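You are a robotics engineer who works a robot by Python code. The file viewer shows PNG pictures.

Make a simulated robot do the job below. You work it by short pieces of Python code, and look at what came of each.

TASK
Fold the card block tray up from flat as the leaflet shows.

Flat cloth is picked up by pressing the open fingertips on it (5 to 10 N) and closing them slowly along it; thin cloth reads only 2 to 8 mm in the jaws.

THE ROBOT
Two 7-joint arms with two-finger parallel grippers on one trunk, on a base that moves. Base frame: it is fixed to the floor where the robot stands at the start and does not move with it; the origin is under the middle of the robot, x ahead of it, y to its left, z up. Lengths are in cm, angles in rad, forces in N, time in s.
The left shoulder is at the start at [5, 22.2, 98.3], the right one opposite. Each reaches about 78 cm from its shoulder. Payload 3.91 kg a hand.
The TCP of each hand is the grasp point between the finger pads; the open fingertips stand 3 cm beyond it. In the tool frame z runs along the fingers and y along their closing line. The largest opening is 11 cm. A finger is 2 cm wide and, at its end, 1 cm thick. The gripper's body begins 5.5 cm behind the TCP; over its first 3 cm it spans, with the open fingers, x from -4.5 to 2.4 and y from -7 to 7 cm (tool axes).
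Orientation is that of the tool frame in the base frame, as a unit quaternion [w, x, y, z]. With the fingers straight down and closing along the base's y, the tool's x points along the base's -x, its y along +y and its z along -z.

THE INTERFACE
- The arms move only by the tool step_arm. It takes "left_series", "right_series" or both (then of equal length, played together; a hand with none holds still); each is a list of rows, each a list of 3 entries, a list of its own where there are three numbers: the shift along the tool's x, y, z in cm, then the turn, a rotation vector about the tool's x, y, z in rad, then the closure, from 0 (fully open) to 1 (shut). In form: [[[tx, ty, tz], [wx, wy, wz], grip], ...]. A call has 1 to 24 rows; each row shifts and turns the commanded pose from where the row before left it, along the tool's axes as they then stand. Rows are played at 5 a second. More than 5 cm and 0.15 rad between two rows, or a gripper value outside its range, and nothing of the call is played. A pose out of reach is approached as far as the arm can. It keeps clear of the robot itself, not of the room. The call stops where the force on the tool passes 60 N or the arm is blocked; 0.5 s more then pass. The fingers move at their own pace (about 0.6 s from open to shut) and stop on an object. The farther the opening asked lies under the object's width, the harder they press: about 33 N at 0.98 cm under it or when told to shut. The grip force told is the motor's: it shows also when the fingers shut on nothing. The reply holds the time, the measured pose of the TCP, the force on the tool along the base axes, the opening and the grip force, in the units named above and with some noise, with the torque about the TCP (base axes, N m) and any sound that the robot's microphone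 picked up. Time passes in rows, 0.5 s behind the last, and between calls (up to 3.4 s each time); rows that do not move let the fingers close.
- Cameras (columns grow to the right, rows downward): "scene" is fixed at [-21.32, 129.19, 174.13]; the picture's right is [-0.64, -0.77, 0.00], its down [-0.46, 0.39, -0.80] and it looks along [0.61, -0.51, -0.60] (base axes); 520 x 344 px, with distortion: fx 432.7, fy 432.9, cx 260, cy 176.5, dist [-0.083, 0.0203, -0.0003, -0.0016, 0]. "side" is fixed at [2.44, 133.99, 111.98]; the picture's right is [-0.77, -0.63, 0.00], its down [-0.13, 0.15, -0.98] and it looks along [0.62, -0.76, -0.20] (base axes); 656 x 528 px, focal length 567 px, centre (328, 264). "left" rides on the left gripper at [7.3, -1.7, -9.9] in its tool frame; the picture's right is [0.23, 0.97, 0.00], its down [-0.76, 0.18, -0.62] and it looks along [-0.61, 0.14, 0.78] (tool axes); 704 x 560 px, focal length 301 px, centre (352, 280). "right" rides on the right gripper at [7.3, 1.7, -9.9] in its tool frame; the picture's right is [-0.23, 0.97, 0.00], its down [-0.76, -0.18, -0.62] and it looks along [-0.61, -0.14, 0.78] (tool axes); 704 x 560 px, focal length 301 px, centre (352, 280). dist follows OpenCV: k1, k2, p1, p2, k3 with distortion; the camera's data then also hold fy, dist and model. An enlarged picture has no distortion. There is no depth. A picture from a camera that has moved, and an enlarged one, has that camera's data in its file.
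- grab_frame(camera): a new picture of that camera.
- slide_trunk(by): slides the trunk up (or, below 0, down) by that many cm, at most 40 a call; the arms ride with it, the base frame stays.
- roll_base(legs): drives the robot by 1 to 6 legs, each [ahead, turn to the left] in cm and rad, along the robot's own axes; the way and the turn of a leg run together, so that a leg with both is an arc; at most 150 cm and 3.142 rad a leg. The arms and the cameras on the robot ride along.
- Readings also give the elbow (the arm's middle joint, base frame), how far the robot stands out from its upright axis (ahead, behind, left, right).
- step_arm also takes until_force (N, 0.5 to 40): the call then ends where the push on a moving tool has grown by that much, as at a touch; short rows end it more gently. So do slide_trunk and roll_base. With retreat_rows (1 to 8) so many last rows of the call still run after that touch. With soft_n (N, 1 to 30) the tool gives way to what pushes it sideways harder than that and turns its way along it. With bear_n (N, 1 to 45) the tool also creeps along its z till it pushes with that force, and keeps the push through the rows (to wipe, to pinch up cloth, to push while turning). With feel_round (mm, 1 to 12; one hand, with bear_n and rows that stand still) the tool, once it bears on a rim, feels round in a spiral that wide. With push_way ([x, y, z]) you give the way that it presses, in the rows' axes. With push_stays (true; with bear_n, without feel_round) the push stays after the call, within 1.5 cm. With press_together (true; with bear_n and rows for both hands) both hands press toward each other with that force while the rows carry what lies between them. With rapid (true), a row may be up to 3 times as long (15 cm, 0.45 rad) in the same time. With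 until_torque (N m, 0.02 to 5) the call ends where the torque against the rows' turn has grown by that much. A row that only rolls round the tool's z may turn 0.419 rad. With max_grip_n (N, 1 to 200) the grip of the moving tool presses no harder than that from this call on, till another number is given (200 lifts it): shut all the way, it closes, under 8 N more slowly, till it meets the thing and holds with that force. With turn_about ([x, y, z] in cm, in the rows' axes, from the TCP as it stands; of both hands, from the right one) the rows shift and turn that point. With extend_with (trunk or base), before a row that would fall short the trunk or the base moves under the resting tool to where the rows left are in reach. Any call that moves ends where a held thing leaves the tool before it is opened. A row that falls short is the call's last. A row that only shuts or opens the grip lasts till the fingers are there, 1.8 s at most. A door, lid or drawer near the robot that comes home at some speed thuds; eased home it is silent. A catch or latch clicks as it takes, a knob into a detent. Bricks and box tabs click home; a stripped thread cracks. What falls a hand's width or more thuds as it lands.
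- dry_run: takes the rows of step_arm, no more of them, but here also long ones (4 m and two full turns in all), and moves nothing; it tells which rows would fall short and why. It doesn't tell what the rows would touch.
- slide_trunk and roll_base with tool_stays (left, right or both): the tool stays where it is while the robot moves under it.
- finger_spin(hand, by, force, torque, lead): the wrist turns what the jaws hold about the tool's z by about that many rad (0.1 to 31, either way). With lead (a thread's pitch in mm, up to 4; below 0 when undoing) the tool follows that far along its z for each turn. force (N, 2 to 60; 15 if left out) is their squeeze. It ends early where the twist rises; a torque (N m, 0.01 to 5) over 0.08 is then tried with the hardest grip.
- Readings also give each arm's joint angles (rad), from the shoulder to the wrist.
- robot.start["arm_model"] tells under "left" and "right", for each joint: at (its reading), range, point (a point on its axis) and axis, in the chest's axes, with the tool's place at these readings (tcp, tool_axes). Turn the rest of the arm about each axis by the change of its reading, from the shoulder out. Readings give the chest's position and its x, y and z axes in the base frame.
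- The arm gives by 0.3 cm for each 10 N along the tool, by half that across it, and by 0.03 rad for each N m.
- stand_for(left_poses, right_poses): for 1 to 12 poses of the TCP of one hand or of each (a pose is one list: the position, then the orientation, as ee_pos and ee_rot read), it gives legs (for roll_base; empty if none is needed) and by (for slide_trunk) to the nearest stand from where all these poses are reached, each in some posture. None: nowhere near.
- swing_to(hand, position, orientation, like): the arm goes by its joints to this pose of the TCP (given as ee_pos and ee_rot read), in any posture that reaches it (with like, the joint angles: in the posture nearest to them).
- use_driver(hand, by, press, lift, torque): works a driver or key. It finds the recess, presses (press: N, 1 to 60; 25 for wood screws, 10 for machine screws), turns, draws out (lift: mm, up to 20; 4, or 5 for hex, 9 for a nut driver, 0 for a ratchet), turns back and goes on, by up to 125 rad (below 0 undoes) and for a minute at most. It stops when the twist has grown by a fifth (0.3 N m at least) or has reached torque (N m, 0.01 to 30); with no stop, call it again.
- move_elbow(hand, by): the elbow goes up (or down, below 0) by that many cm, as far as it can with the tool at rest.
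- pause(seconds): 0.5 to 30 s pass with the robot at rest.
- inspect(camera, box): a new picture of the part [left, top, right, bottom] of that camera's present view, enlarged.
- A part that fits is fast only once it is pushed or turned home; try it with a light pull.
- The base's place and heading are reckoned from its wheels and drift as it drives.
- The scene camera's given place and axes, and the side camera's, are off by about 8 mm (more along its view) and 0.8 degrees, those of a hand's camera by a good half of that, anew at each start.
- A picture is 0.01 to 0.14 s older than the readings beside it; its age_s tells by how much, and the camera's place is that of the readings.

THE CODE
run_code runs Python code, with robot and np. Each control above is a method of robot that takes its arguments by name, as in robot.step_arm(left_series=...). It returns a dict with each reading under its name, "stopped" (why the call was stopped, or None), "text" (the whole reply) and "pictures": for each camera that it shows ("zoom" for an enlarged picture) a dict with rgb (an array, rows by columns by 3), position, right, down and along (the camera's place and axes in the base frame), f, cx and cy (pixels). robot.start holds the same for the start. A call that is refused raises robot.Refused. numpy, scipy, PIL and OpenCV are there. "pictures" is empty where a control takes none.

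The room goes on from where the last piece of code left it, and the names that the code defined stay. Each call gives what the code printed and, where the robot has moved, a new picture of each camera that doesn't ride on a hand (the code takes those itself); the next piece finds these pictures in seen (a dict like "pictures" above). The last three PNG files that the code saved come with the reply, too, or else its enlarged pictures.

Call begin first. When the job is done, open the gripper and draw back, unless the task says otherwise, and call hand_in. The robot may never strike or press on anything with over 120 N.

Request:
begin()

```text
The code runs in /workdir/runs/start0.
t: 0.0
left_ee_pos: [27.23, 38.58, 108.7]
left_ee_rot: [0.0, 0.0, 1.0, 0.0]
left_ft_force: [-0.4, -0.1, 0.3]
left_moment: [-0.01, 0.03, 0.03]
left_grip_width: 11.0
left_finger_force: 0.0
left_joint angles: [0.278, 2.185, 0.288, 1.765, 2.327, -1.95, 0.349]
left_elbow: [2.26, 46.22, 115.73]
right_ee_pos: [40.23, 2.44, 102.43]
right_ee_rot: [-0.001, 0.0, 1.0, 0.0]
right_ft_force: [0.0, -0.6, 0.4]
right_moment: [-0.01, 0.02, -0.04]
right_grip_width: 11.0
right_finger_force: 0.0
right_joint angles: [1.904, 0.068, -1.211, 1.311, -1.319, 2.011, -1.782]
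right_elbow: [33.05, -22.15, 108.75]
trunk travel left (down, up): [-22.5, 25.7]
robot x, y, heading: [0.1, -0.25, -0.002]
stands out: [44.8, 29.3, 53.3, 29.3]
chest position: [-0.01, -0.05, 98.31]
chest axes: [[1.0, 0.0, 0.0], [0.0, 1.0, 0.0], [0.0, 0.0, 1.0]]
at 0 s; pictures: scene, side
```

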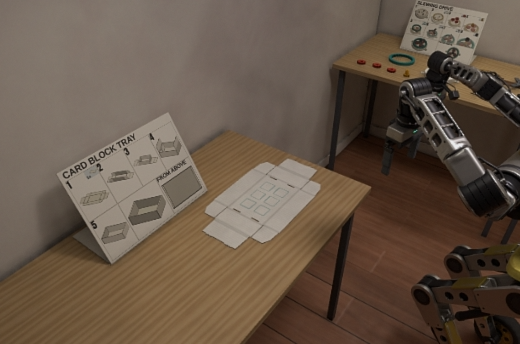

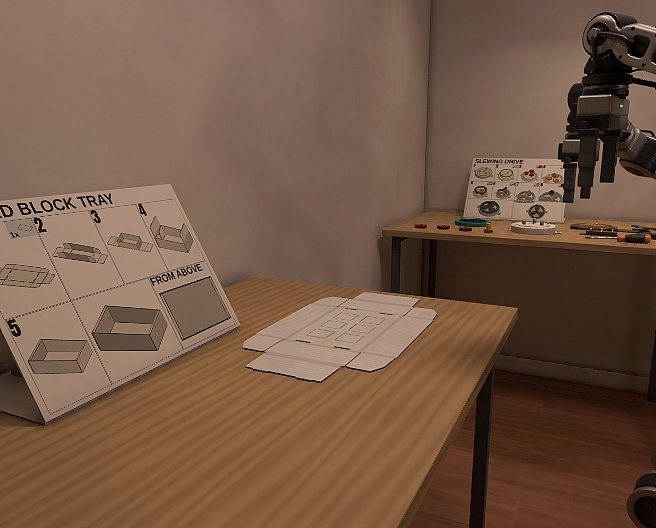

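```python
from PIL import Image
import json
def save(p,name): Image.fromarray(p['rgb']).save(name)
print(robot.start.keys())
r=robot.inspect(camera='side',box=[0,180,250,430]); save(r['pictures']['zoom'],'a.png'); print(r['text'])
r=robot.inspect(camera='side',box=[230,270,450,400]); save(r['pictures']['zoom'],'b.png')
r=robot.inspect(camera='scene',box=[190,145,330,255]); save(r['pictures']['zoom'],'c.png')
print(robot.start['arm_model'])
```

```text
dict_keys(['stopped', 'text', 't', 'left_ee_pos', 'left_ee_rot', 'left_ft_force', 'left_moment', 'left_grip_width', 'left_finger_force', 'left_joint angles', 'left_elbow', 'right_ee_pos', 'right_ee_rot', 'right_ft_force', 'right_moment', 'right_grip_width', 'right_finger_force', 'right_joint angles', 'right_elbow', 'trunk travel left (down, up)', 'robot x, y, heading', 'stands out', 'chest position', 'chest axes', 'pictures', 'arm_model'])
2.11 times; it has an f, cx and cy of its own
{'left': {'at': [0.27768, 2.1855, 0.28711, 1.7647, 2.32722, -1.94918, 0.34907], 'range': [[-1.15192, 2.96706], [-0.40143, 2.56563], [-2.56563, 2.56563], [0.03491, 2.51327], [-2.86234, 2.86234], [-2.00713, 2.00713], [-3.00197, 3.00197]], 'point': [[5.0, 15.78, 0.0], [5.0, 22.22, 0.0], [3.59, 29.52, 4.95], [2.01, 46.21, 17.48], [10.08, 44.82, 22.16], [27.18, 38.6, 29.39], [27.18, 38.6, 23.89]], 'axis': [[0.0, -1.0, 0.0], [0.9617, 0.0, 0.2741], [0.1581, -0.8169, -0.5547], [0.4871, 0.5531, -0.6759], [-0.8733, 0.3177, -0.3694], [-0.3419, -0.9397, 0.0001], [0.0, 0.0001, 1.0]], 'slides': [False, False, False, False, False, False, False], 'tcp': [27.19, 38.6, 10.39], 'tool_axes': [[-1.0, -0.0002, 0.0], [-0.0002, 1.0, -0.0001], [0.0, -0.0001, -1.0]]}, 'right': {'at': [1.90433, 0.06894, -1.21178, 1.31039, -1.32017, 2.00992, -1.78233], 'range': [[-1.15192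, 2.96706], [-0.40143, 2.56563], [-2.56563, 2.56563], [0.03491, 2.51327], [-2.86234, 2.86234], [-2.00713, 2.00713], [-3.00197, 3.00197]], 'point': [[5.0, -15.78, 0.0], [5.0, -22.22, 0.0], [13.42, -22.84, 2.92], [32.94, -22.41, 10.43], [36.55, -14.86, 14.79], [40.28, 2.46, 23.12], [40.28, 2.46, 17.62]], 'axis': [[0.0, -1.0, 0.0], [0.3274, 0.0, -0.9449], [0.9426, -0.0689, 0.3266], [-0.3294, -0.3505, 0.8767], [0.1904, 0.8848, 0.4252], [-0.9776, 0.2104, -0.0002], [0.0002, 0.0, -1.0]], 'slides': [False, False, False, False, False, False, False], 'tcp': [40.28, 2.46, 4.12], 'tool_axes': [[-1.0, 0.0005, -0.0002], [0.0005, 1.0, 0.0], [0.0002, 0.0, -1.0]]}}
at 0 s; pictures: a.png, b.png, c.png
```

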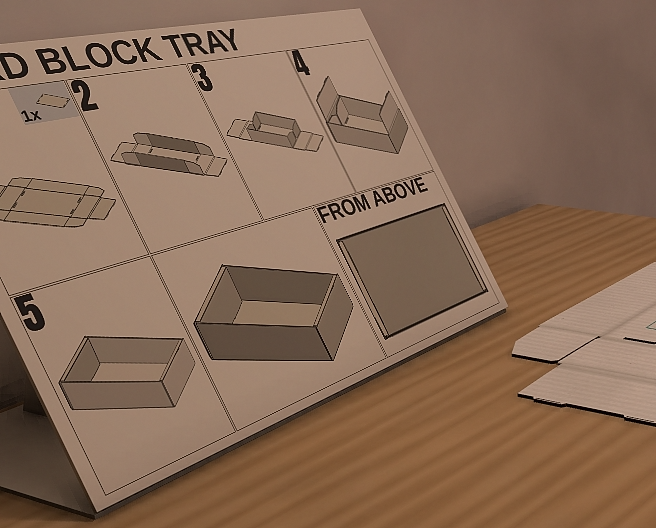

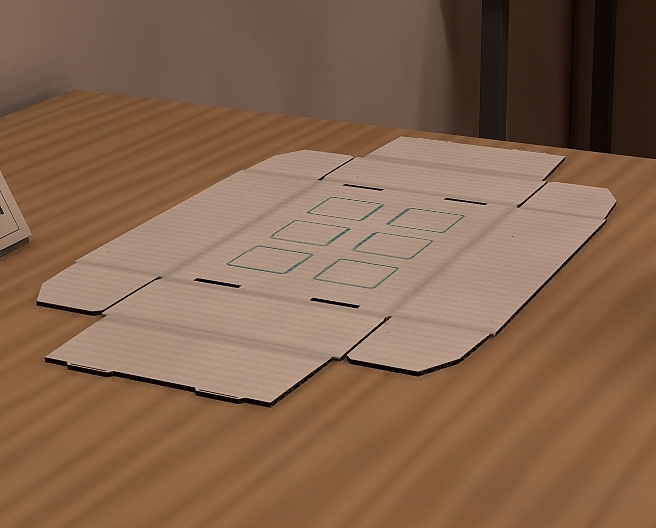

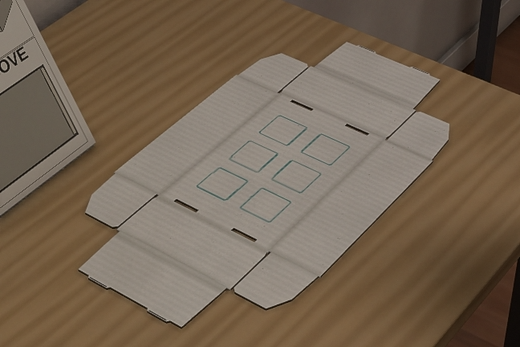

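```python
r=robot.inspect(camera='side',box=[0,205,115,300]); save(r['pictures']['zoom'],'a.png'); print(r['text'])
r=robot.inspect(camera='side',box=[95,195,205,285]); save(r['pictures']['zoom'],'b.png')
r=robot.inspect(camera='scene',box=[55,110,215,265]); save(r['pictures']['zoom'],'c.png')
print({k:v for k,v in r['pictures']['zoom'].items() if k!='rgb'})
print({k:v for k,v in robot.start['pictures']['scene'].items() if k!='rgb'})
```

```text
5.56 times; it has an f, cx and cy of its own
{'position': array([-21.32, 129.19, 174.13]), 'right': array([-0.6424, -0.7664,  0.    ]), 'down': array([-0.4624,  0.3876, -0.7974]), 'along': array([ 0.6111, -0.5123, -0.6034]), 'f': 950.0, 'cx': 538.8, 'cy': 148.4, 'age_s': 0.091}
{'position': array([-21.32, 129.19, 174.13]), 'right': array([-0.6424, -0.7664,  0.    ]), 'down': array([-0.4624,  0.3876, -0.7974]), 'along': array([ 0.6111, -0.5123, -0.6034]), 'f': 432.7, 'cx': 260.0, 'cy': 176.5, 'fy': 432.9, 'dist': array([-0.083 ,  0.0203, -0.0003, -0.0016,  0.    ]), 'model': 'radial', 'age_s': 0.091}
at 0 s; pictures: a.png, b.png, c.png
```

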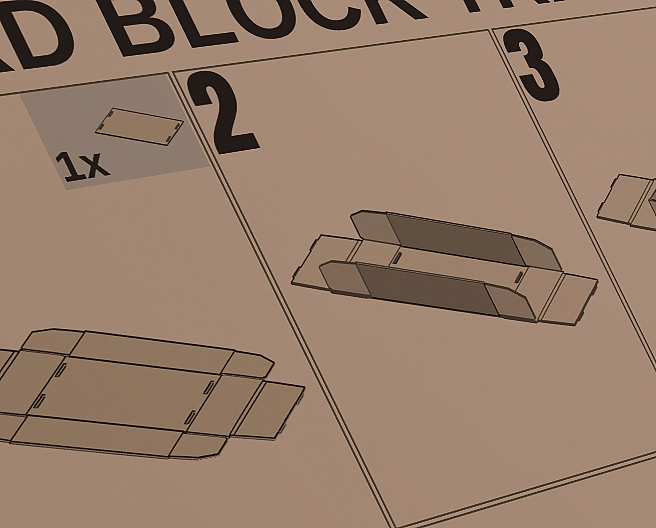

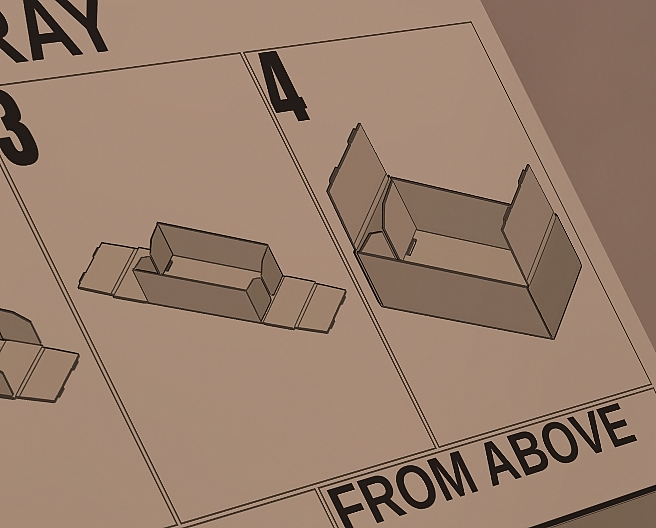

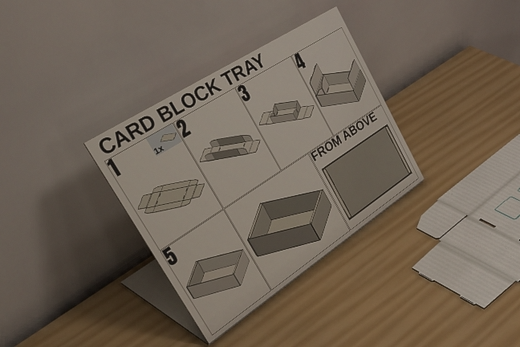

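```python
import cv2
def ray(p,u,v):
    if 'dist' in p:
        K=np.array([[p['f'],0,p['cx']],[0,p['fy'],p['cy']],[0,0,1]])
        x,y=cv2.undistortPoints(np.array([[[u,v]]],float),K,np.array(p['dist']))[0,0]
    else: x,y=(u-p['cx'])/p['f'],(v-p['cy'])/p['f']
    d=x*np.array(p['right'])+y*np.array(p['down'])+np.array(p['along'])
    return np.array(p['position'],float),d/np.linalg.norm(d)
def tri(*rs):
    A=np.zeros((3,3));b=np.zeros(3)
    for o,d in rs:
        M=np.eye(3)-np.outer(d,d);A+=M;b+=M@o
    X=np.linalg.solve(A,b)
    return X,[np.linalg.norm(np.cross(X-o,d)) for o,d in rs]
def onz(p,u,v,z):
    o,d=ray(p,u,v);return o+d*(z-o[2])/d[2]
def proj(p,X):
    X=np.array(X,float)-p['position'];z=X@p['along']
    return np.stack([p['cx']+p['f']*(X@p['right'])/z,p['cy']+p['f']*(X@p['down'])/z],-1)
pb=robot.inspect(camera='side',box=[230,270,450,400])['pictures']['zoom']
pc=robot.inspect(camera='scene',box=[190,145,330,255])['pictures']['zoom']
for n,a,b in [('near flap wallside',(45,357),(79,269)),('near flap robotside',(272,402),(182,326)),('far flap wall',(401,137),(347,42)),('far flap robot',(565,156),(439,79)),('slot1',(218,283),(186,205)),('slot2',(335,303),(244,235)),('slot3',(363,187),(302,104)),('slot4',(466,202),(357,129))]:
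    X,e=tri(ray(pb,*a),ray(pc,*b));print(n,X.round(1),np.round(e,2))
s=robot.start['pictures']
for n,a,b in [('corner',(518,308),(371,187)),('corner2',(256,277),(230,130)),('leaf',(240,326),(207,192)),('leaf2',(45,423),(111,263)),('leaftop',(171,184),(168,112))]:
    X,e=tri(ray(s['side'],*a),ray(s['scene'],*b));print(n,X.round(1),np.round(e,2))
```

```text
near flap wallside [62.9 80.8 80.6] [0.7 0.7]
near flap robotside [50.5 77.8 80.6] [0.58 0.58]
far flap wall [74.2 34.7 81. ] [0.65 0.65]
far flap robot [61.9 31.8 81. ] [0.59 0.59]
slot1 [63.5 67.2 80.7] [0.7 0.7]
slot2 [56.3 65.5 80.7] [0.57 0.57]
slot3 [68.6 46.8 80.8] [0.65 0.65]
slot4 [61.4 45.2 80.8] [0.6 0.6]
corner [43.3 24.  80.6] [0.44 0.44]
corner2 [105.   38.6  80.7] [0.77 0.77]
leaf [76.8 69.4 81.2] [0.81 0.81]
leaf2 [ 69.1 107.8  80.1] [1.06 1.06]
leaftop [ 92.7  71.4 106. ] [1.04 1.04]
at 0 s; pictures: 008_zoom.png, 009_zoom.png
```

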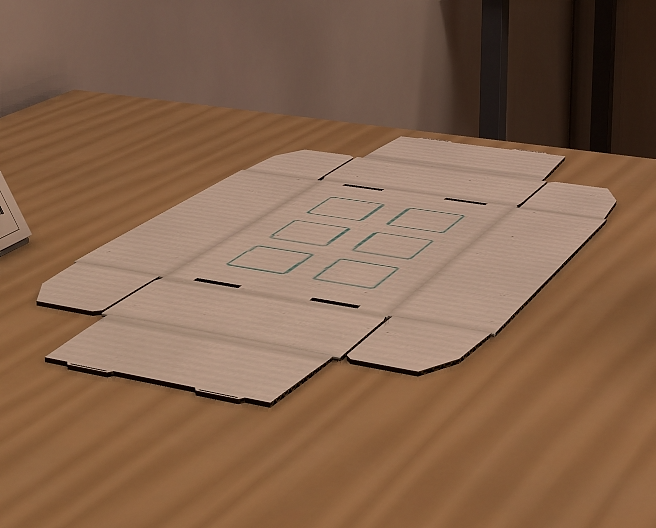

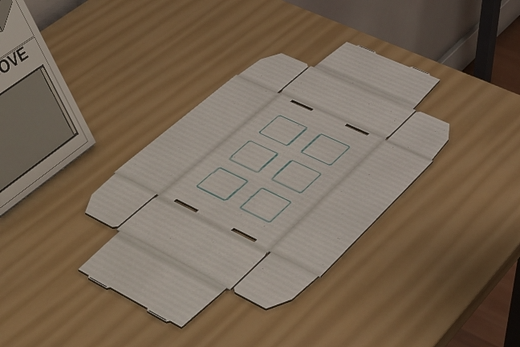

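```python
save(robot.grab_frame(camera='left')['pictures']['left'],'a.png')
save(robot.grab_frame(camera='right')['pictures']['right'],'b.png')
save(robot.inspect(camera='side',box=[540,60,656,210])['pictures']['zoom'],'c.png')
```

```text
at 0 s; pictures: a.png, b.png, c.png
```

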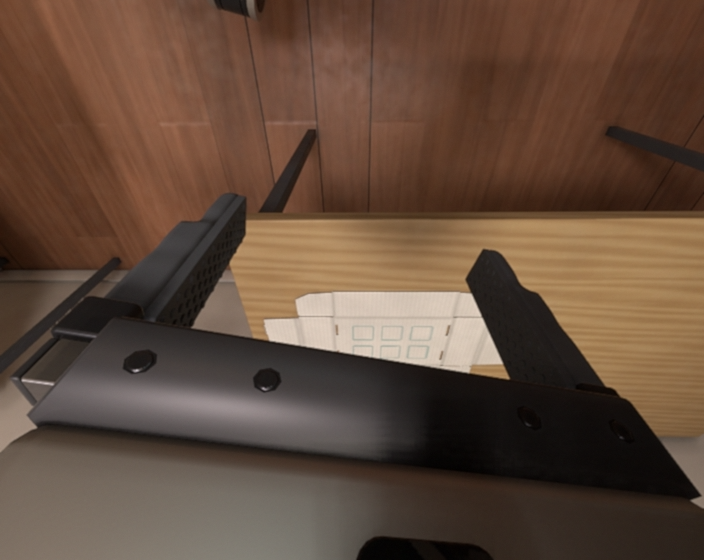

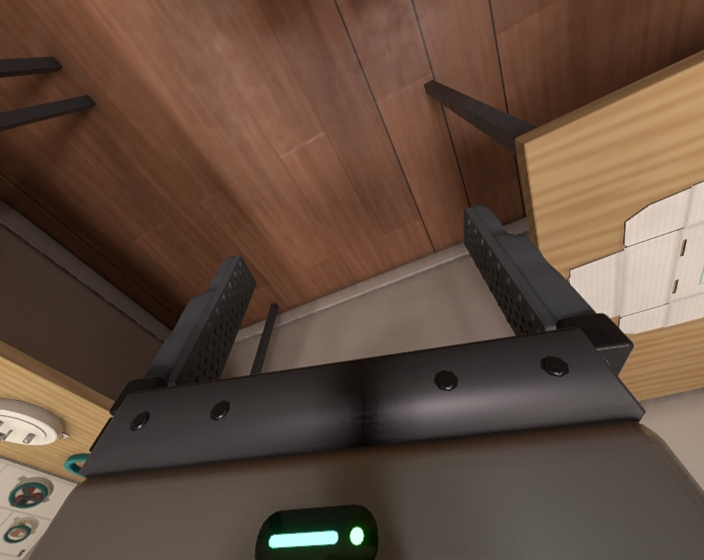

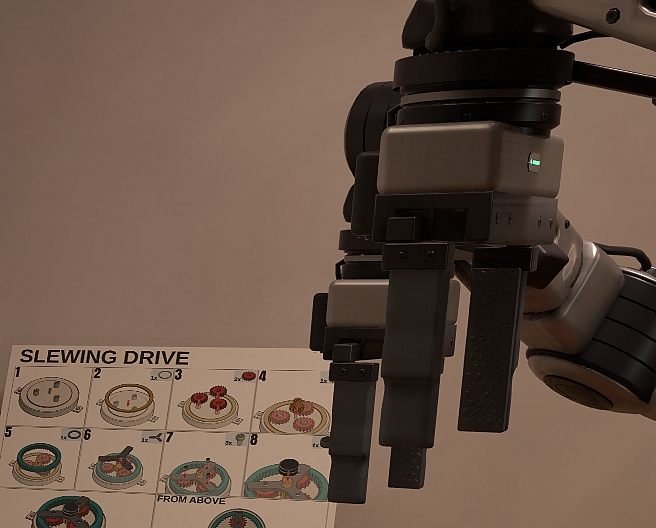

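```python
r=robot.roll_base(legs=[[0,1.52],[41.5,0],[0,-1.28]]);print(r['text'])
```

```text
t: 9.5
left_ee_pos: [18.28, 84.94, 108.7]
left_ee_rot: [0.0, -0.123, 0.992, 0.0]
left_ft_force: [-1.0, -0.5, -0.4]
left_moment: [0.0, 0.0, 0.0]
left_grip_width: 11.0
left_finger_force: 0.1
left_joint angles: [0.276, 2.185, 0.288, 1.763, 2.327, -1.95, 0.347]
left_elbow: [-7.76, 86.22, 115.63]
right_ee_pos: [39.66, 53.14, 102.44]
right_ee_rot: [0.0, -0.122, 0.993, 0.0]
right_ft_force: [-1.0, -0.9, 0.4]
right_moment: [-0.01, 0.0, -0.01]
right_grip_width: 11.0
right_finger_force: 0.0
right_joint angles: [1.904, 0.07, -1.213, 1.309, -1.321, 2.009, -1.784]
right_elbow: [38.56, 27.24, 108.85]
trunk travel left (down, up): [-22.5, 25.7]
robot x, y, heading: [1.06, 40.69, 0.245]
stands out: [44.8, 29.3, 53.3, 29.3]
chest position: [1.24, 40.91, 98.38]
chest axes: [[0.9702, 0.2424, 0.0001], [-0.2424, 0.9702, -0.0001], [-0.0001, 0.0001, 1.0]]
at 10 s; pictures: scene, side
```

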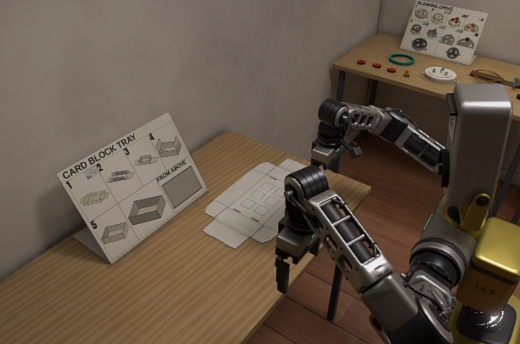

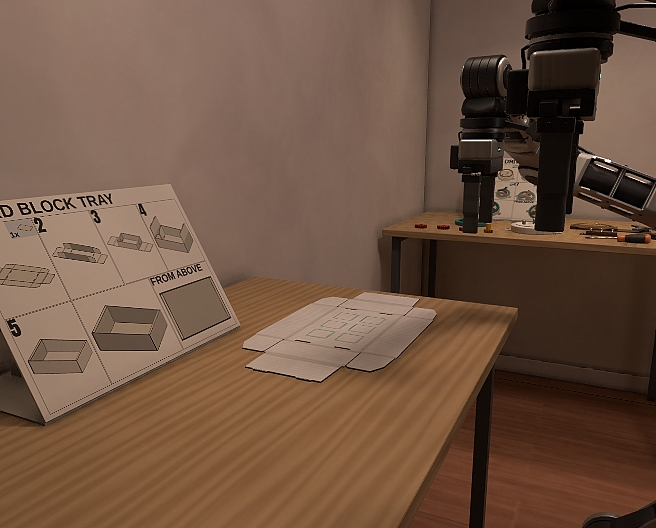

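```python
from scipy.spatial.transform import Rotation as Rot, Slerp
TH=0.245
W0=np.array([62.4,56.2,80.5]); WR=Rot.from_euler('z',TH)
def q2R(q): return Rot.from_quat([q[1],q[2],q[3],q[0]])
def R2q(R): x=R.as_quat(); return [float(x[3]),float(x[0]),float(x[1]),float(x[2])]
def toW(p): return WR.inv().apply(np.array(p,float)-W0)
def toB(p): return WR.apply(np.array(p,float))+W0
S={'last':r}; G={'left':0.0,'right':0.0}
def upd(r):
    if 'left_ee_pos' in r: S['last']=r
    return r
def pose(h):
    r=S['last']; return toW(r[h+'_ee_pos']), WR.inv()*q2R(r[h+'_ee_rot'])
def ori(z,y):
    z=np.array(z,float);z/=np.linalg.norm(z);y=np.array(y,float);y-=z*(y@z);y/=np.linalg.norm(y)
    return Rot.from_matrix(np.stack([np.cross(y,z),y,z],1))
DOWN=ori([0,0,-1],[0,1,0])
def st(r=None):
    r=r or S['last']
    for h in('left','right'):
        p,R=pose(h);M=R.as_matrix()
        print(h[0].upper(),'p',p.round(2),'z',M[:,2].round(2),'y',M[:,1].round(2),'F',WR.inv().apply(r[h+'_ft_force']).round(1),'w',r[h+'_grip_width'],r[h+'_finger_force'],'el',toW(r[h+'_elbow']).round(0))
    ex=[l for l in r['text'].split('\n') if not l.startswith(('left_','right_','trunk','robot x','stands','chest','t:'))]
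    print('t',r['t'],'stopped',r['stopped'],ex)
def mkrows(p,R,way,g):
    rows=[]
    for w in way:
        p2,R2=np.array(w[0],float),w[1]
        if len(w)>2 and w[2] is not None: g=w[2]
        rows.append([[float(v) for v in R.inv().apply(p2-p)],[float(v) for v in (R.inv()*R2).as_rotvec()],float(g)])
        p,R=p2,R2
    return rows
def nsteps(p,R,p2,R2,ds,da): return max(1,int(np.ceil(max(np.linalg.norm(np.array(p2)-p)/ds,(R.inv()*R2).magnitude()/da))))
def interp(p,R,p2,R2,n,g=None):
    rv=(R.inv()*R2).as_rotvec();p2=np.array(p2,float)
    return [(p+(p2-p)*k/n,R*Rot.from_rotvec(rv*k/n),g) for k in range(1,n+1)]
def play(ways,quiet=False,**kw):
    rows={h:mkrows(*pose(h),w,G[h]) for h,w in ways.items()}
    n=len(next(iter(rows.values())))
    for i in range(0,n,24):
        r=upd(robot.step_arm(**{h+'_series':x[i:i+24] for h,x in rows.items()},**kw))
        for h,x in rows.items(): G[h]=x[i:i+24][-1][2]
        if r['stopped']: break
    if not quiet: st()
    return r
def go(L=None,R=None,ds=3.0,da=0.12,hold=0,quiet=False,**kw):
    T={h:t for h,t in(('left',L),('right',R)) if t is not None};c={}
    for h,t in T.items():
        p,Q=pose(h); c[h]=(p,Q,p if t[0] is None else np.array(t[0],float),Q if len(t)<2 or t[1] is None else t[1],t[2] if len(t)>2 else None)
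    n=max(nsteps(*v[:4],ds,da) for v in c.values())
    ways={h:interp(*v[:4],n,v[4]) for h,v in c.items()}
    for h in ways: ways[h]+= [ways[h][-1]]*hold
    return play(ways,quiet,**kw)
def dry(h,targets):
    rows=mkrows(*pose(h),targets,G[h]); return robot.dry_run(**{h+'_series':rows})['text']
def swing(h,p,R,like=None):
    kw={} if like is None else {'like':list(like)}
    r=upd(robot.swing_to(hand=h,position=[float(v) for v in toB(p)],orientation=R2q(WR*R),**kw)); st(); return r
def cam(h,name=None):
    p=robot.grab_frame(camera=h)['pictures'][h]
    if name: save(p,name)
    return p
def zoom(c,box,name=None):
    p=robot.inspect(camera=c,box=[int(b) for b in box])['pictures']['zoom']
    if name: save(p,name)
    return p
upd(robot.slide_trunk(by=8)); st()
print(toW(S['last']['chest position']))
Rb=ori([-0.3,0.5,-1],[1,0.3,0])
print(dry('right',[(pose('right')[0],ori([0,0,-1],[-1,0,0]))]))
print(dry('left',[(pose('left')[0],ori([0,0,-1],[1,0,0]))]))
```

```text
L p [-35.89  38.69  36.12] z [ 0.  0. -1.] y [-0.  1.  0.] F [ 0.6  0.2 -0.8] w 11.0 0.0 el [-61.  46.  43.]
R p [-22.8    2.48  29.81] z [ 0.  0. -1.] y [0. 1. 0.] F [ 0.3  0.1 -0.4] w 11.0 0.1 el [-30. -23.  36.]
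t 11.1 stopped None []
[-63.09079451  -0.11022023  25.66      ]
right hand would fall short: row 1 (row 1: joint 6, 7 at its end (1 is at the shoulder); short by 0.2 cm and 0.332 rad; another posture of the arm reaches the last pose; with extend_with the robot looks for a place from which the rows are in reach)
every row is in reach
at 11 s; pictures: scene, side
```

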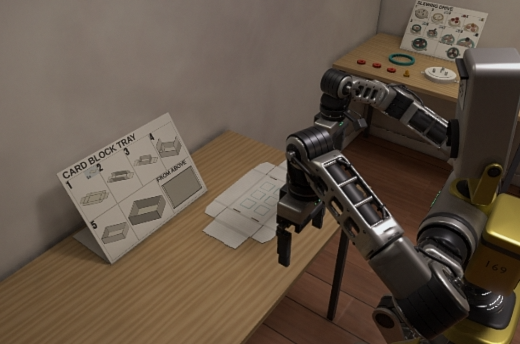

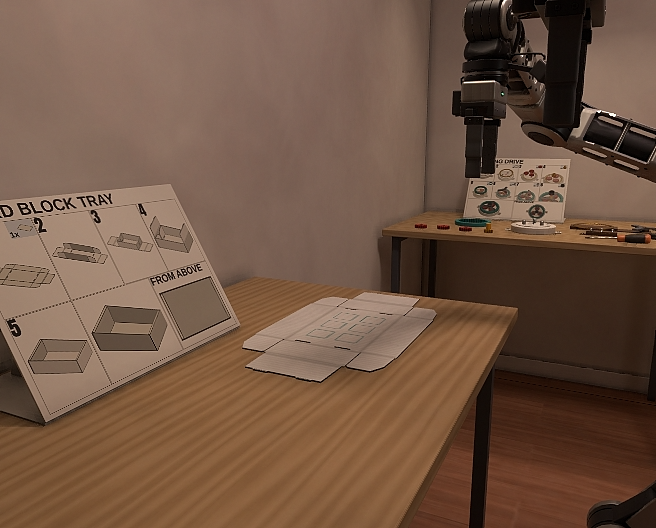

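```python
go(L=([-30,38,36],ori([-0.1,-0.25,-1],[1,-0.1,0])))
p=cam('left','a.png');print(S['last']['left_joint angles'])
cam('right','b.png');
```

```text
L p [-30.04  38.11  36.03] z [-0.1  -0.24 -0.96] y [ 0.99 -0.12 -0.07] F [ 0.3 -0.1 -0.8] w 11.0 0.0 el [-54.  47.  42.]
R p [-22.76   2.37  29.96] z [ 0.  0. -1.] y [0. 1. 0.] F [ 0.6 -0.1 -0.2] w 11.0 0.0 el [-30. -22.  36.]
t 14.5 stopped None ["left joints allow a turn about the tool's z of: [1.571, -4.712]"]
[-0.169, 2.119, 0.623, 1.464, 2.409, -2.016, -1.323]
at 14 s; pictures: scene, side, a.png, b.png
```

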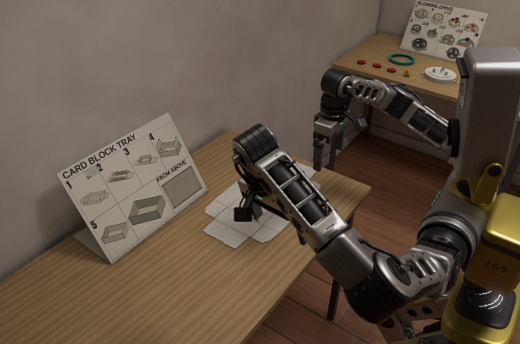

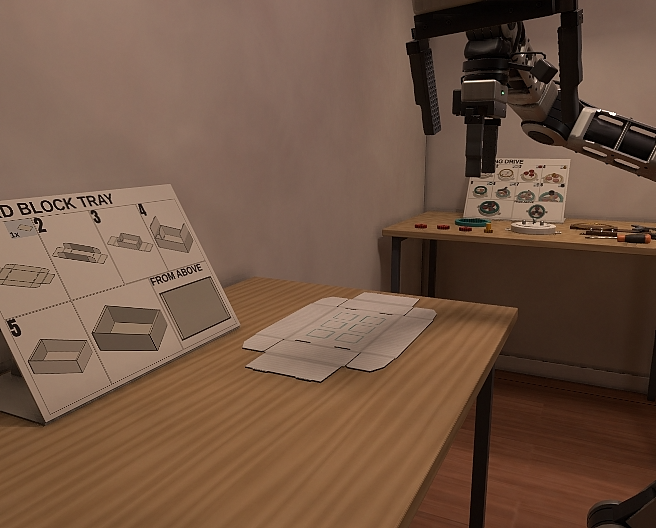

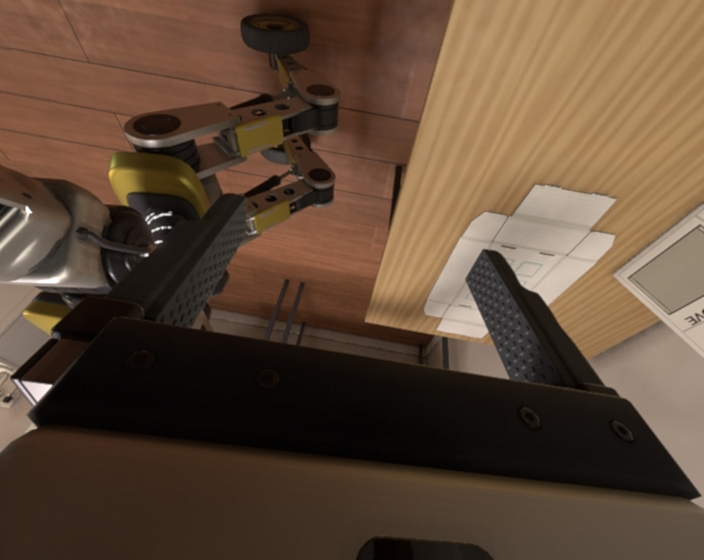

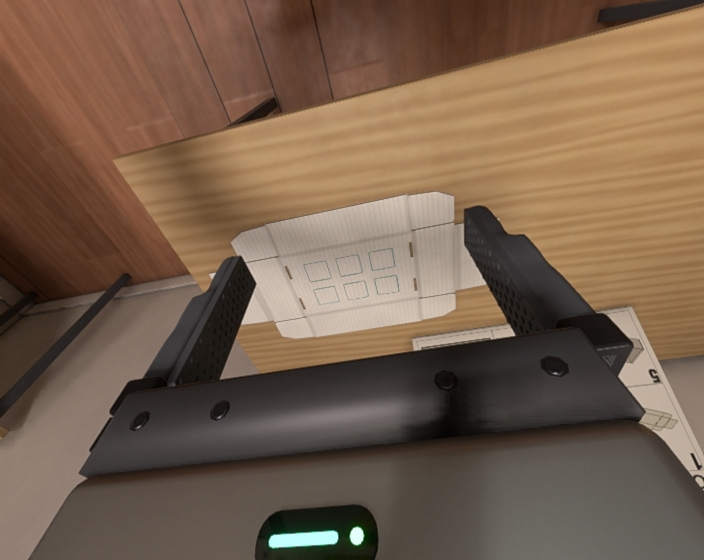

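```python
def onW(p,u,v,z=0): return toW(onz(p,u,v,W0[2]+z))
print('leg foot',onW(p,398,167,-80.5),'edge',onW(p,455,0),onW(p,365,322))
for z in range(-65,-10,5):
    print(z,'knee L',onW(p,338,108,z).round(1),'knee R',onW(p,334,185,z).round(1),' hip',onW(p,207,200,z).round(1))
print('wheel',onW(p,309,35,-72),onW(p,241,35,-72))
pr=cam('right')
print(onW(pr,114,160),onW(pr,700,8),onW(pr,272,103,-80.5))
```

```text
leg foot [-17.9161174  -26.22341092 -80.5       ] edge [-24.15216878  41.48198805   0.        ] [-24.14697568 -27.65725576   0.        ]
-65 knee L [-44.5   0.9 -65. ] knee R [-44.1 -30.1 -65. ]  hip [-104.7  -50.5  -65. ]
-60 knee L [-43.8   3.  -60. ] knee R [-43.4 -26.6 -60. ]  hip [-101.2  -46.   -60. ]
-55 knee L [-43.1   5.2 -55. ] knee R [-42.8 -23.  -55. ]  hip [-97.8 -41.5 -55. ]
-50 knee L [-42.5   7.3 -50. ] knee R [-42.2 -19.4 -50. ]  hip [-94.4 -37.  -50. ]
-45 knee L [-41.8   9.5 -45. ] knee R [-41.5 -15.9 -45. ]  hip [-91.  -32.5 -45. ]
-40 knee L [-41.1  11.6 -40. ] knee R [-40.9 -12.3 -40. ]  hip [-87.5 -28.  -40. ]
-35 knee L [-40.5  13.8 -35. ] knee R [-40.2  -8.7 -35. ]  hip [-84.1 -23.5 -35. ]
-30 knee L [-39.8  15.9 -30. ] knee R [-39.6  -5.1 -30. ]  hip [-80.7 -19.  -30. ]
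-25 knee L [-39.2  18.1 -25. ] knee R [-38.9  -1.6 -25. ]  hip [-77.3 -14.4 -25. ]
-20 knee L [-38.5  20.2 -20. ] knee R [-38.3   2.  -20. ]  hip [-73.8  -9.9 -20. ]
-15 knee L [-37.8  22.4 -15. ] knee R [-37.6   5.6 -15. ]  hip [-70.4  -5.4 -15. ]
wheel [-55.98013059  17.91514239 -72.        ] [-78.1829787  14.9151575 -72.       ]
[-25.3497268  -28.35889393   0.        ] [-24.65335572  37.99909369   0.        ] [-19.65614826 -26.86229646 -80.5       ]
at 14 s; pictures: none, as the robot has not moved
```

```python
upd(robot.roll_base(legs=[[15,0]])); st()
go(L=([-8,22,28],DOWN),R=([-8,-22,28],DOWN))
print(S['last']['left_joint angles'],S['last']['right_joint angles'],toW(S['last']['chest position']))
pl=cam('left','a.png');pr=cam('right','b.png')
```

```text
L p [-14.2   37.79  36.01] z [-0.1  -0.24 -0.96] y [ 0.99 -0.12 -0.07] F [-0.2  0.3  0.3] w 11.0 0.0 el [-38.  47.  42.]
R p [-7.15  2.18 29.78] z [-0.  0. -1.] y [0. 1. 0.] F [ 0.8  0.6 -0.3] w 11.0 0.1 el [-15. -23.  36.]
t 15.7 stopped None []
L p [-8.27 22.02 28.17] z [-0.  0. -1.] y [-0.  1.  0.] F [-0.5 -0.3  0.2] w 11.0 0.0 el [-30.  41.  46.]
R p [ -7.96 -21.93  28.15] z [ 0.  0. -1.] y [0. 1. 0.] F [-0.4  0.6 -0.5] w 11.0 0.0 el [-25. -43.  38.]
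t 19.1 stopped None ["left joints allow a turn about the tool's z of: [4.014, -2.269]", "right joints allow a turn about the tool's z of: [5.411, -0.873]"]
[-0.483, 2.428, 0.841, 1.758, 2.32, -1.571, 0.749] [2.18, 0.841, -1.646, 1.742, -1.096, 1.868, -2.185] [-4.76558243e+01  3.01211013e-02  2.57900000e+01]
at 19 s; pictures: scene, side, a.png, b.png
```

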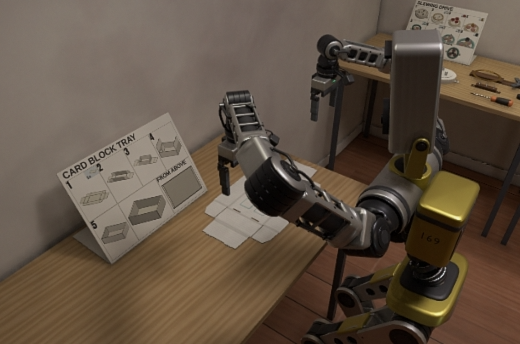

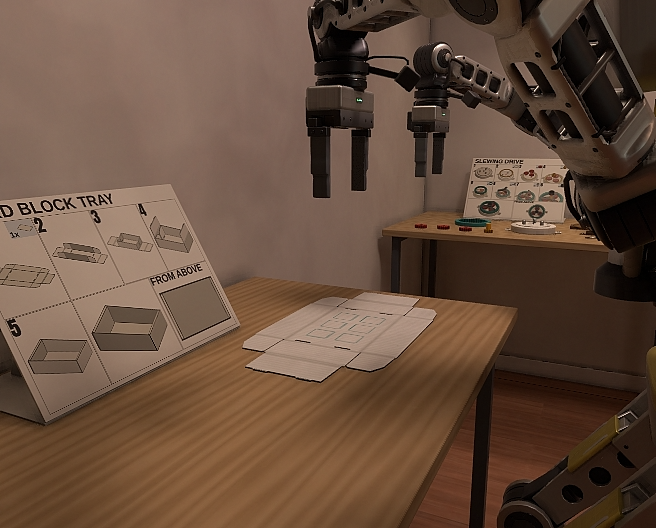

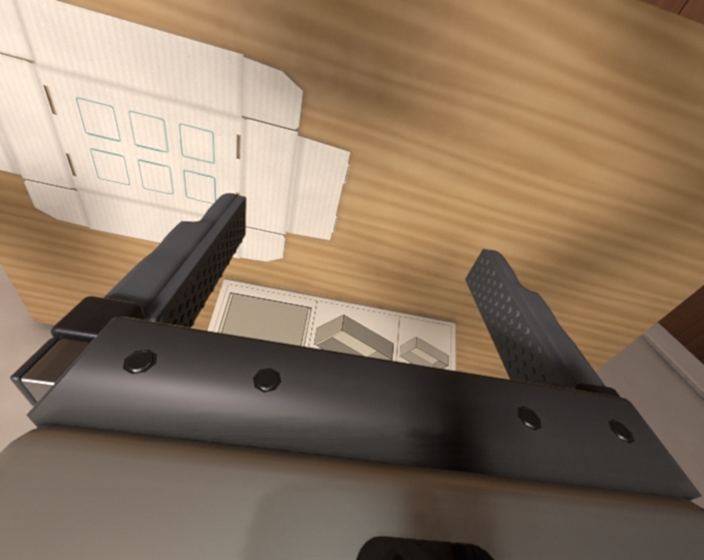

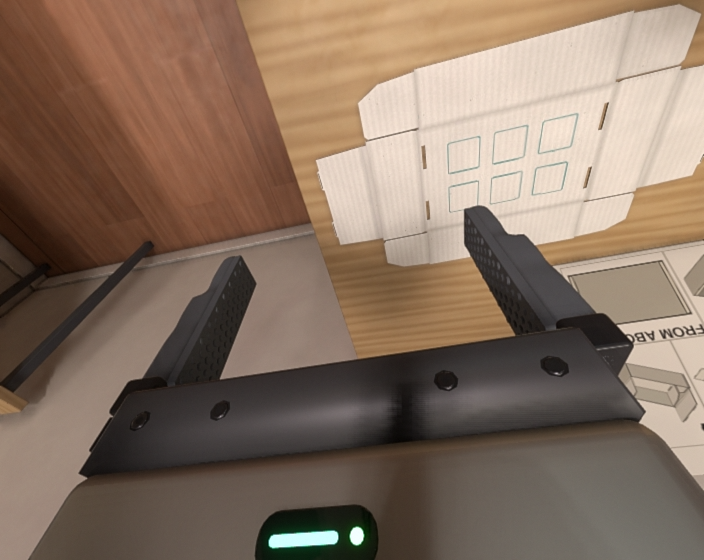

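```python
def ortho(p,z=0,xr=(-16,16),yr=(-27,27),s=22,name=None,grid=5):
    # picture: up = +x, left = +y
    xs=np.arange(xr[1],xr[0],-1/s);ys=np.arange(yr[1],yr[0],-1/s)
    X,Y=np.meshgrid(xs,ys,indexing='ij')
    P=toB(np.stack([X,Y,np.full_like(X,z)],-1).reshape(-1,3))
    uv=proj(p,P).reshape(len(xs),len(ys),2).astype(np.float32)
    im=cv2.remap(p['rgb'],uv[...,0],uv[...,1],cv2.INTER_CUBIC)
    if grid:
        ov=im.copy()
        for x in range(int(np.ceil(xr[0]/grid))*grid,int(xr[1])+1,grid):
            v=int(round((xr[1]-x)*s));cv2.line(ov,(0,v),(im.shape[1],v),(0,0,255),1);cv2.putText(im,str(x),(2,v-2),0,0.45,(255,0,0),1)
        for y in range(int(np.ceil(yr[0]/grid))*grid,int(yr[1])+1,grid):
            u=int(round((yr[1]-y)*s));cv2.line(ov,(u,0),(u,im.shape[0]),(0,0,255),1);cv2.putText(im,str(y),(u+2,12),0,0.45,(255,0,0),1)
        im=cv2.addWeighted(im,0.75,ov,0.25,0)
    if name: Image.fromarray(im).save(name)
    return im
go(L=([-8,30,28],DOWN),R=([2,-2,24],ori([-0.15,0,-1],[0,1,0])))
pr2=cam('right','a.png')
ortho(pr2,name='b.png'); ortho(pl,name='c.png');
```

```text
L p [-8.08 30.07 27.85] z [ 0.   -0.01 -1.  ] y [ 0.    1.   -0.01] F [ 0.5 -0.6 -0.9] w 11.0 0.1 el [-33.  44.  43.]
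R p [ 1.78 -1.86 24.08] z [-0.15  0.   -0.99] y [-0.  1.  0.] F [0.7 0.1 1.2] w 11.0 0.1 el [-15. -22.  37.]
t 21.1 stopped None ["left joints allow a turn about the tool's z of: [3.665, -2.618]", "right joints allow a turn about the tool's z of: [5.585, -0.698]"]
at 21 s; pictures: scene, side, a.png, b.png, c.png
```

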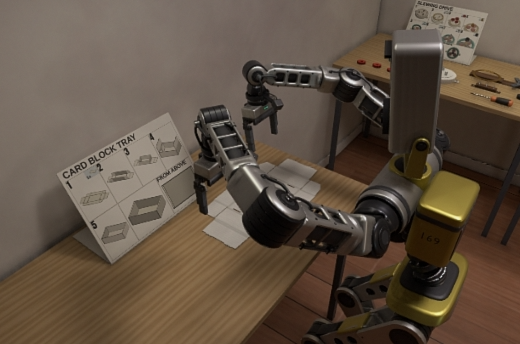

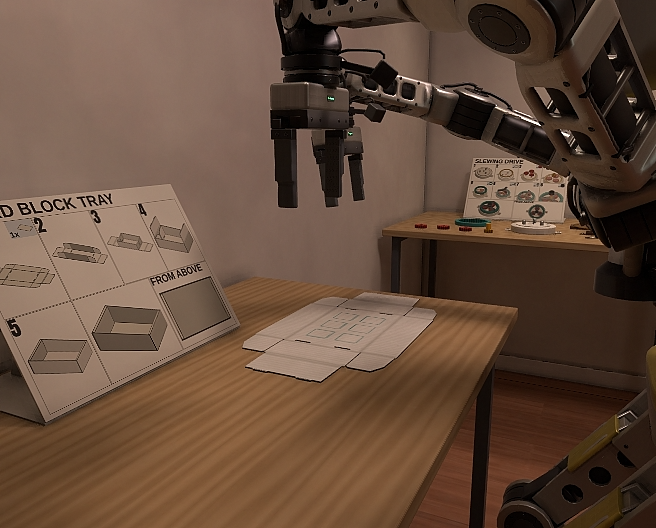

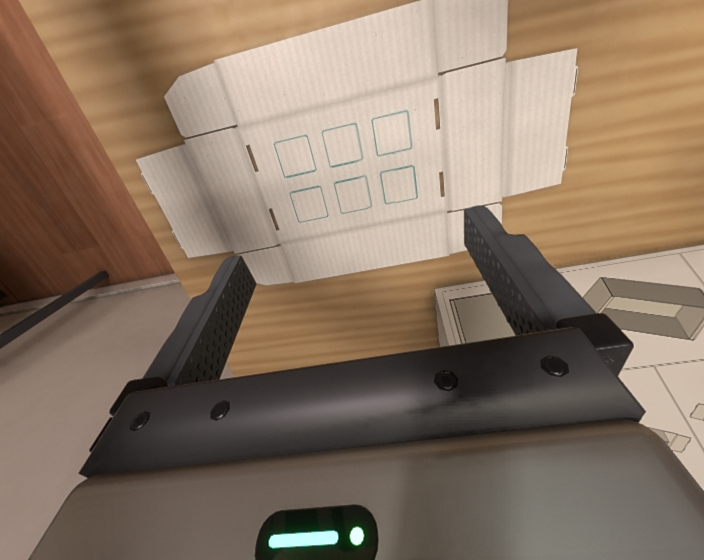

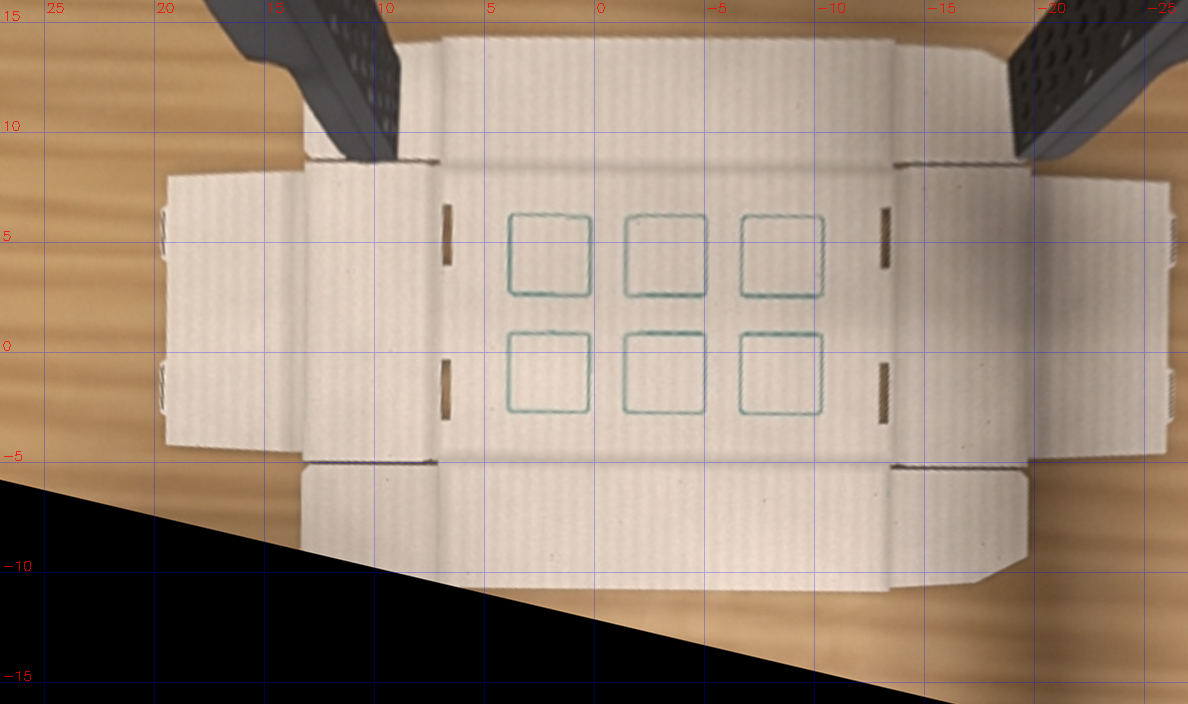

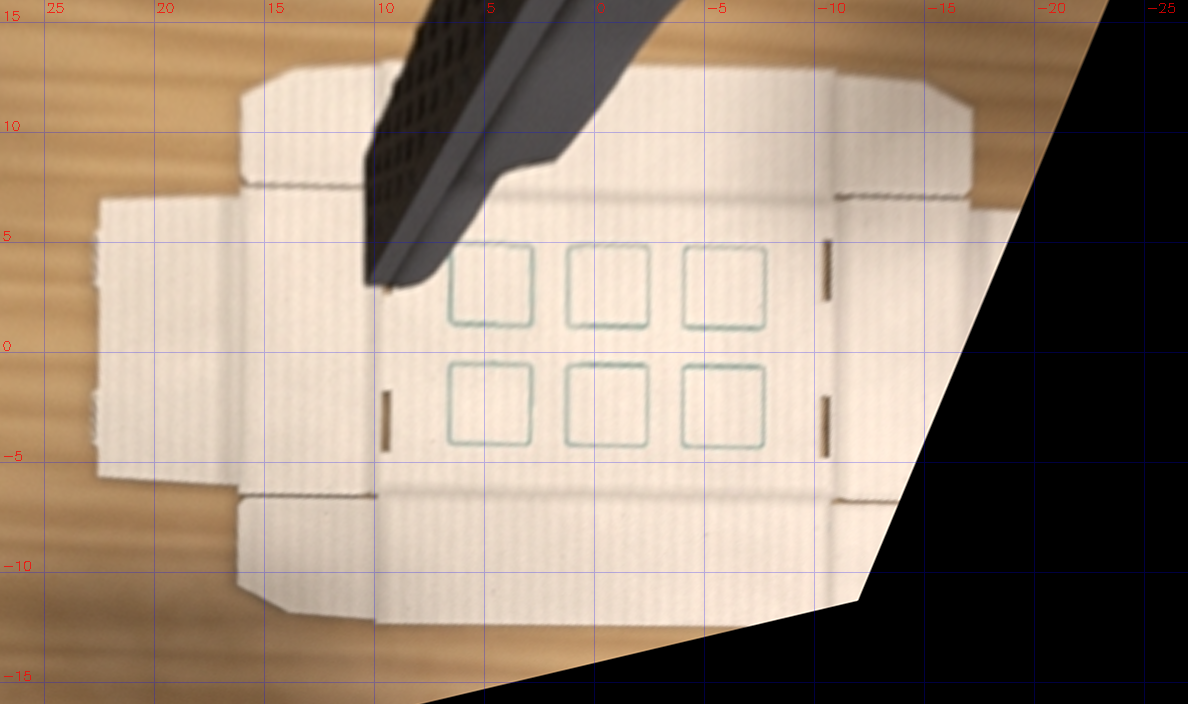

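```python
go(L=([-17,20,8],DOWN,1),R=([-17,-18,8],DOWN,1),hold=2)
go(L=([-17,20,-2],DOWN),ds=0.4,until_force=3); upd(robot.pause(seconds=0.5)); st()
go(L=([-17,20,8],DOWN),quiet=True)
go(R=([-17,-18,-2],DOWN),ds=0.4,until_force=3); upd(robot.pause(seconds=0.5)); st()
go(R=([-17,-18,8],DOWN))
```

```text
L p [-16.75  19.92   7.94] z [ 0. -0. -1.] y [ 0.  1. -0.] F [ 0.3  0.  -0.8] w 0.01 25.7 el [-27.  43.  41.]
R p [-16.91 -18.02   7.84] z [-0.  0. -1.] y [-0.  1.  0.] F [1.1 0.4 0.1] w 0.0 22.6 el [-25. -46.  31.]
t 24.1 stopped None ["left joints allow a turn about the tool's z of: [4.189, -1.92]", "right joints allow a turn about the tool's z of: [4.712, -1.222]"]
L p [-17.13  19.96   0.49] z [ 0.  0. -1.] y [0. 1. 0.] F [0.5 0.4 0.6] w 0.01 25.9 el [-23.  41.  38.]
R p [-16.91 -18.02   7.85] z [-0.  0. -1.] y [-0.  1.  0.] F [0.7 0.7 0.2] w 0.0 22.9 el [-25. -45.  31.]
t 28.8 stopped stopped in row 21 (left hand): the force on the tool changed by as much as was asked; the commanded pose now lies on the row's line, as far along as the tool got ["left joints allow a turn about the tool's z of: [4.363, -1.571]", "stopped in row 21 (left hand): the force on the tool changed by as much as was asked; the commanded pose now lies on the row's line, as far along as the tool got"]
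L p [-17.13  19.96   0.49] z [ 0. -0. -1.] y [ 0.  1. -0.] F [0.3 0.7 0.1] w 0.01 25.5 el [-23.  41.  38.]
R p [-16.9  -18.01   7.85] z [-0.  0. -1.] y [-0.  1.  0.] F [ 0.1  0.8 -0.1] w 0.0 22.6 el [-25. -45.  31.]
t 29.3 stopped None []
L p [-16.95  19.96   7.98] z [-0.    0.01 -1.  ] y [0.   1.   0.01] F [ 0.4 -0.5  0.4] w 0.01 25.4 el [-27.  43.  41.]
R p [-16.74 -18.16   0.45] z [-0.  0. -1.] y [-0.  1.  0.] F [ 0.6 -0.1  1.5] w 0.0 22.7 el [-23. -45.  28.]
t 34.9 stopped stopped in row 21 (right hand): the force on the tool changed by as much as was asked; the commanded pose now lies on the row's line, as far along as the tool got ["right joints allow a turn about the tool's z of: [4.712, -1.222]", "stopped in row 21 (right hand): the force on the tool changed by as much as was asked; the commanded pose now lies on the row's line, as far along as the tool got"]
L p [-16.93  19.95   7.99] z [-0.  0. -1.] y [0. 1. 0.] F [-0.5 -0.3 -0.3] w 0.01 26.1 el [-27.  43.  41.]
R p [-16.74 -18.16   0.45] z [-0.  0. -1.] y [-0.  1.  0.] F [0.2 0.4 0.7] w 0.0 22.4 el [-24. -45.  28.]
t 35.4 stopped None []
L p [-16.93  19.96   7.98] z [-0.  0. -1.] y [0. 1. 0.] F [-0.  -0.9 -0.7] w 0.01 25.7 el [-27.  43.  41.]
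R p [-17.11 -17.96   8.12] z [ 0. -0. -1.] y [ 0.  1. -0.] F [-0.4 -0.4 -0.7] w 0.0 23.2 el [-25. -45.  31.]
t 36.4 stopped None ["right joints allow a turn about the tool's z of: [4.712, -1.222]"]
at 36 s; pictures: scene, side
```

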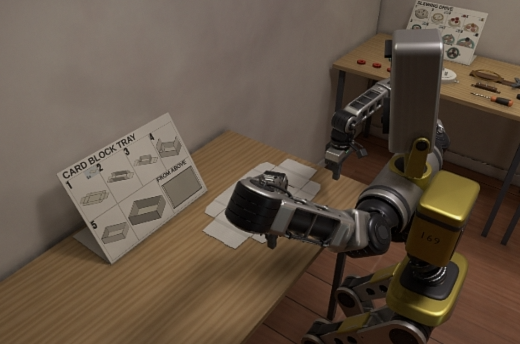

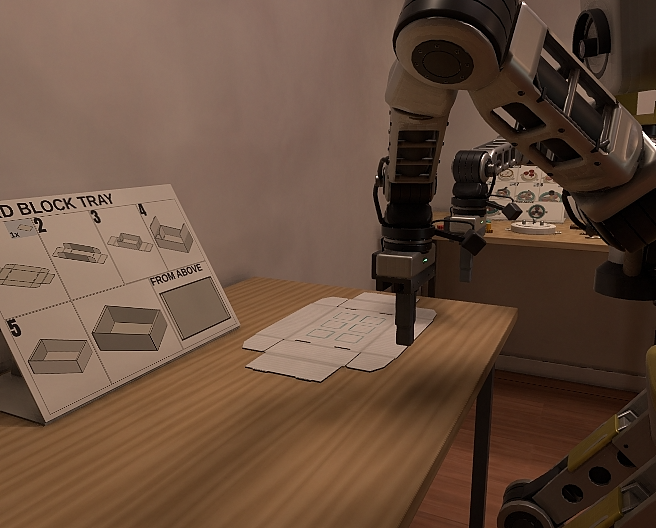

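```python
W0[2]=78.0
def yaw(a,R=DOWN): return Rot.from_euler('z',a,degrees=True)*R
views={'left':[],'right':[]}
def snap(h):
    upd(robot.pause(seconds=0.5)); p=cam(h); p['pose']=pose(h); views[h].append(p); return p
go(L=([-8,30,24],DOWN,0),R=([-8,-25,24],DOWN,0),quiet=True)
for P,Q in [([2,3,22],ori([-0.1,0,-1],[0,1,0])),([0,2,20],yaw(-45)),([0,0,22],yaw(-90,ori([-0.1,0,-1],[0,1,0]))),([-3,8,16],yaw(-20,ori([0.1,0,-1],[0,1,0]))),([2,2,24],yaw(25))]:
    go(L=(P,Q),quiet=True); snap('left')
go(L=([-8,30,24],DOWN),quiet=True)
for P,Q in [([2,-3,22],ori([-0.1,0,-1],[0,1,0])),([0,-2,20],yaw(45)),([0,0,22],yaw(90,ori([-0.1,0,-1],[0,1,0]))),([-3,-8,16],yaw(20,ori([0.1,0,-1],[0,1,0]))),([2,-2,24],yaw(-25))]:
    print(dry('right',[(P,Q)])[:150])
    go(R=(P,Q),quiet=True); snap('right')
st()
def tile(ims,n,sc=0.5,name='a.png'):
    ims=[cv2.resize(i,None,fx=sc,fy=sc,interpolation=cv2.INTER_AREA) for i in ims]
    H=max(i.shape[0] for i in ims);Wd=max(i.shape[1] for i in ims)
    out=np.zeros((H*((len(ims)+n-1)//n),Wd*n,3),np.uint8)
    for k,i in enumerate(ims): out[(k//n)*H:(k//n)*H+i.shape[0],(k%n)*Wd:(k%n)*Wd+i.shape[1]]=i
    Image.fromarray(out).save(name)
tile([ortho(p,z=0.3,s=12) for p in views['left']+views['right']],3,0.75)
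```

```text
every row is in reach
every row is in reach
right hand would fall short: row 1 (row 1: joint 7 at its end (1 is at the shoulder); short by 2.1 cm and 0.576 rad; another posture of the arm reache
every row is in reach
every row is in reach
L p [-7.55 30.09 24.  ] z [-0. -0. -1.] y [ 0.  1. -0.] F [-0.2 -0.3 -1. ] w 11.01 0.1 el [-31.  47.  39.]
R p [ 1.92 -2.14 23.99] z [-0.01  0.   -1.  ] y [ 0.43  0.9  -0.  ] F [-0.1  0.4  0. ] w 10.98 0.2 el [-14. -25.  36.]
t 58.1 stopped None []
at 58 s; pictures: scene, side, a.png
```

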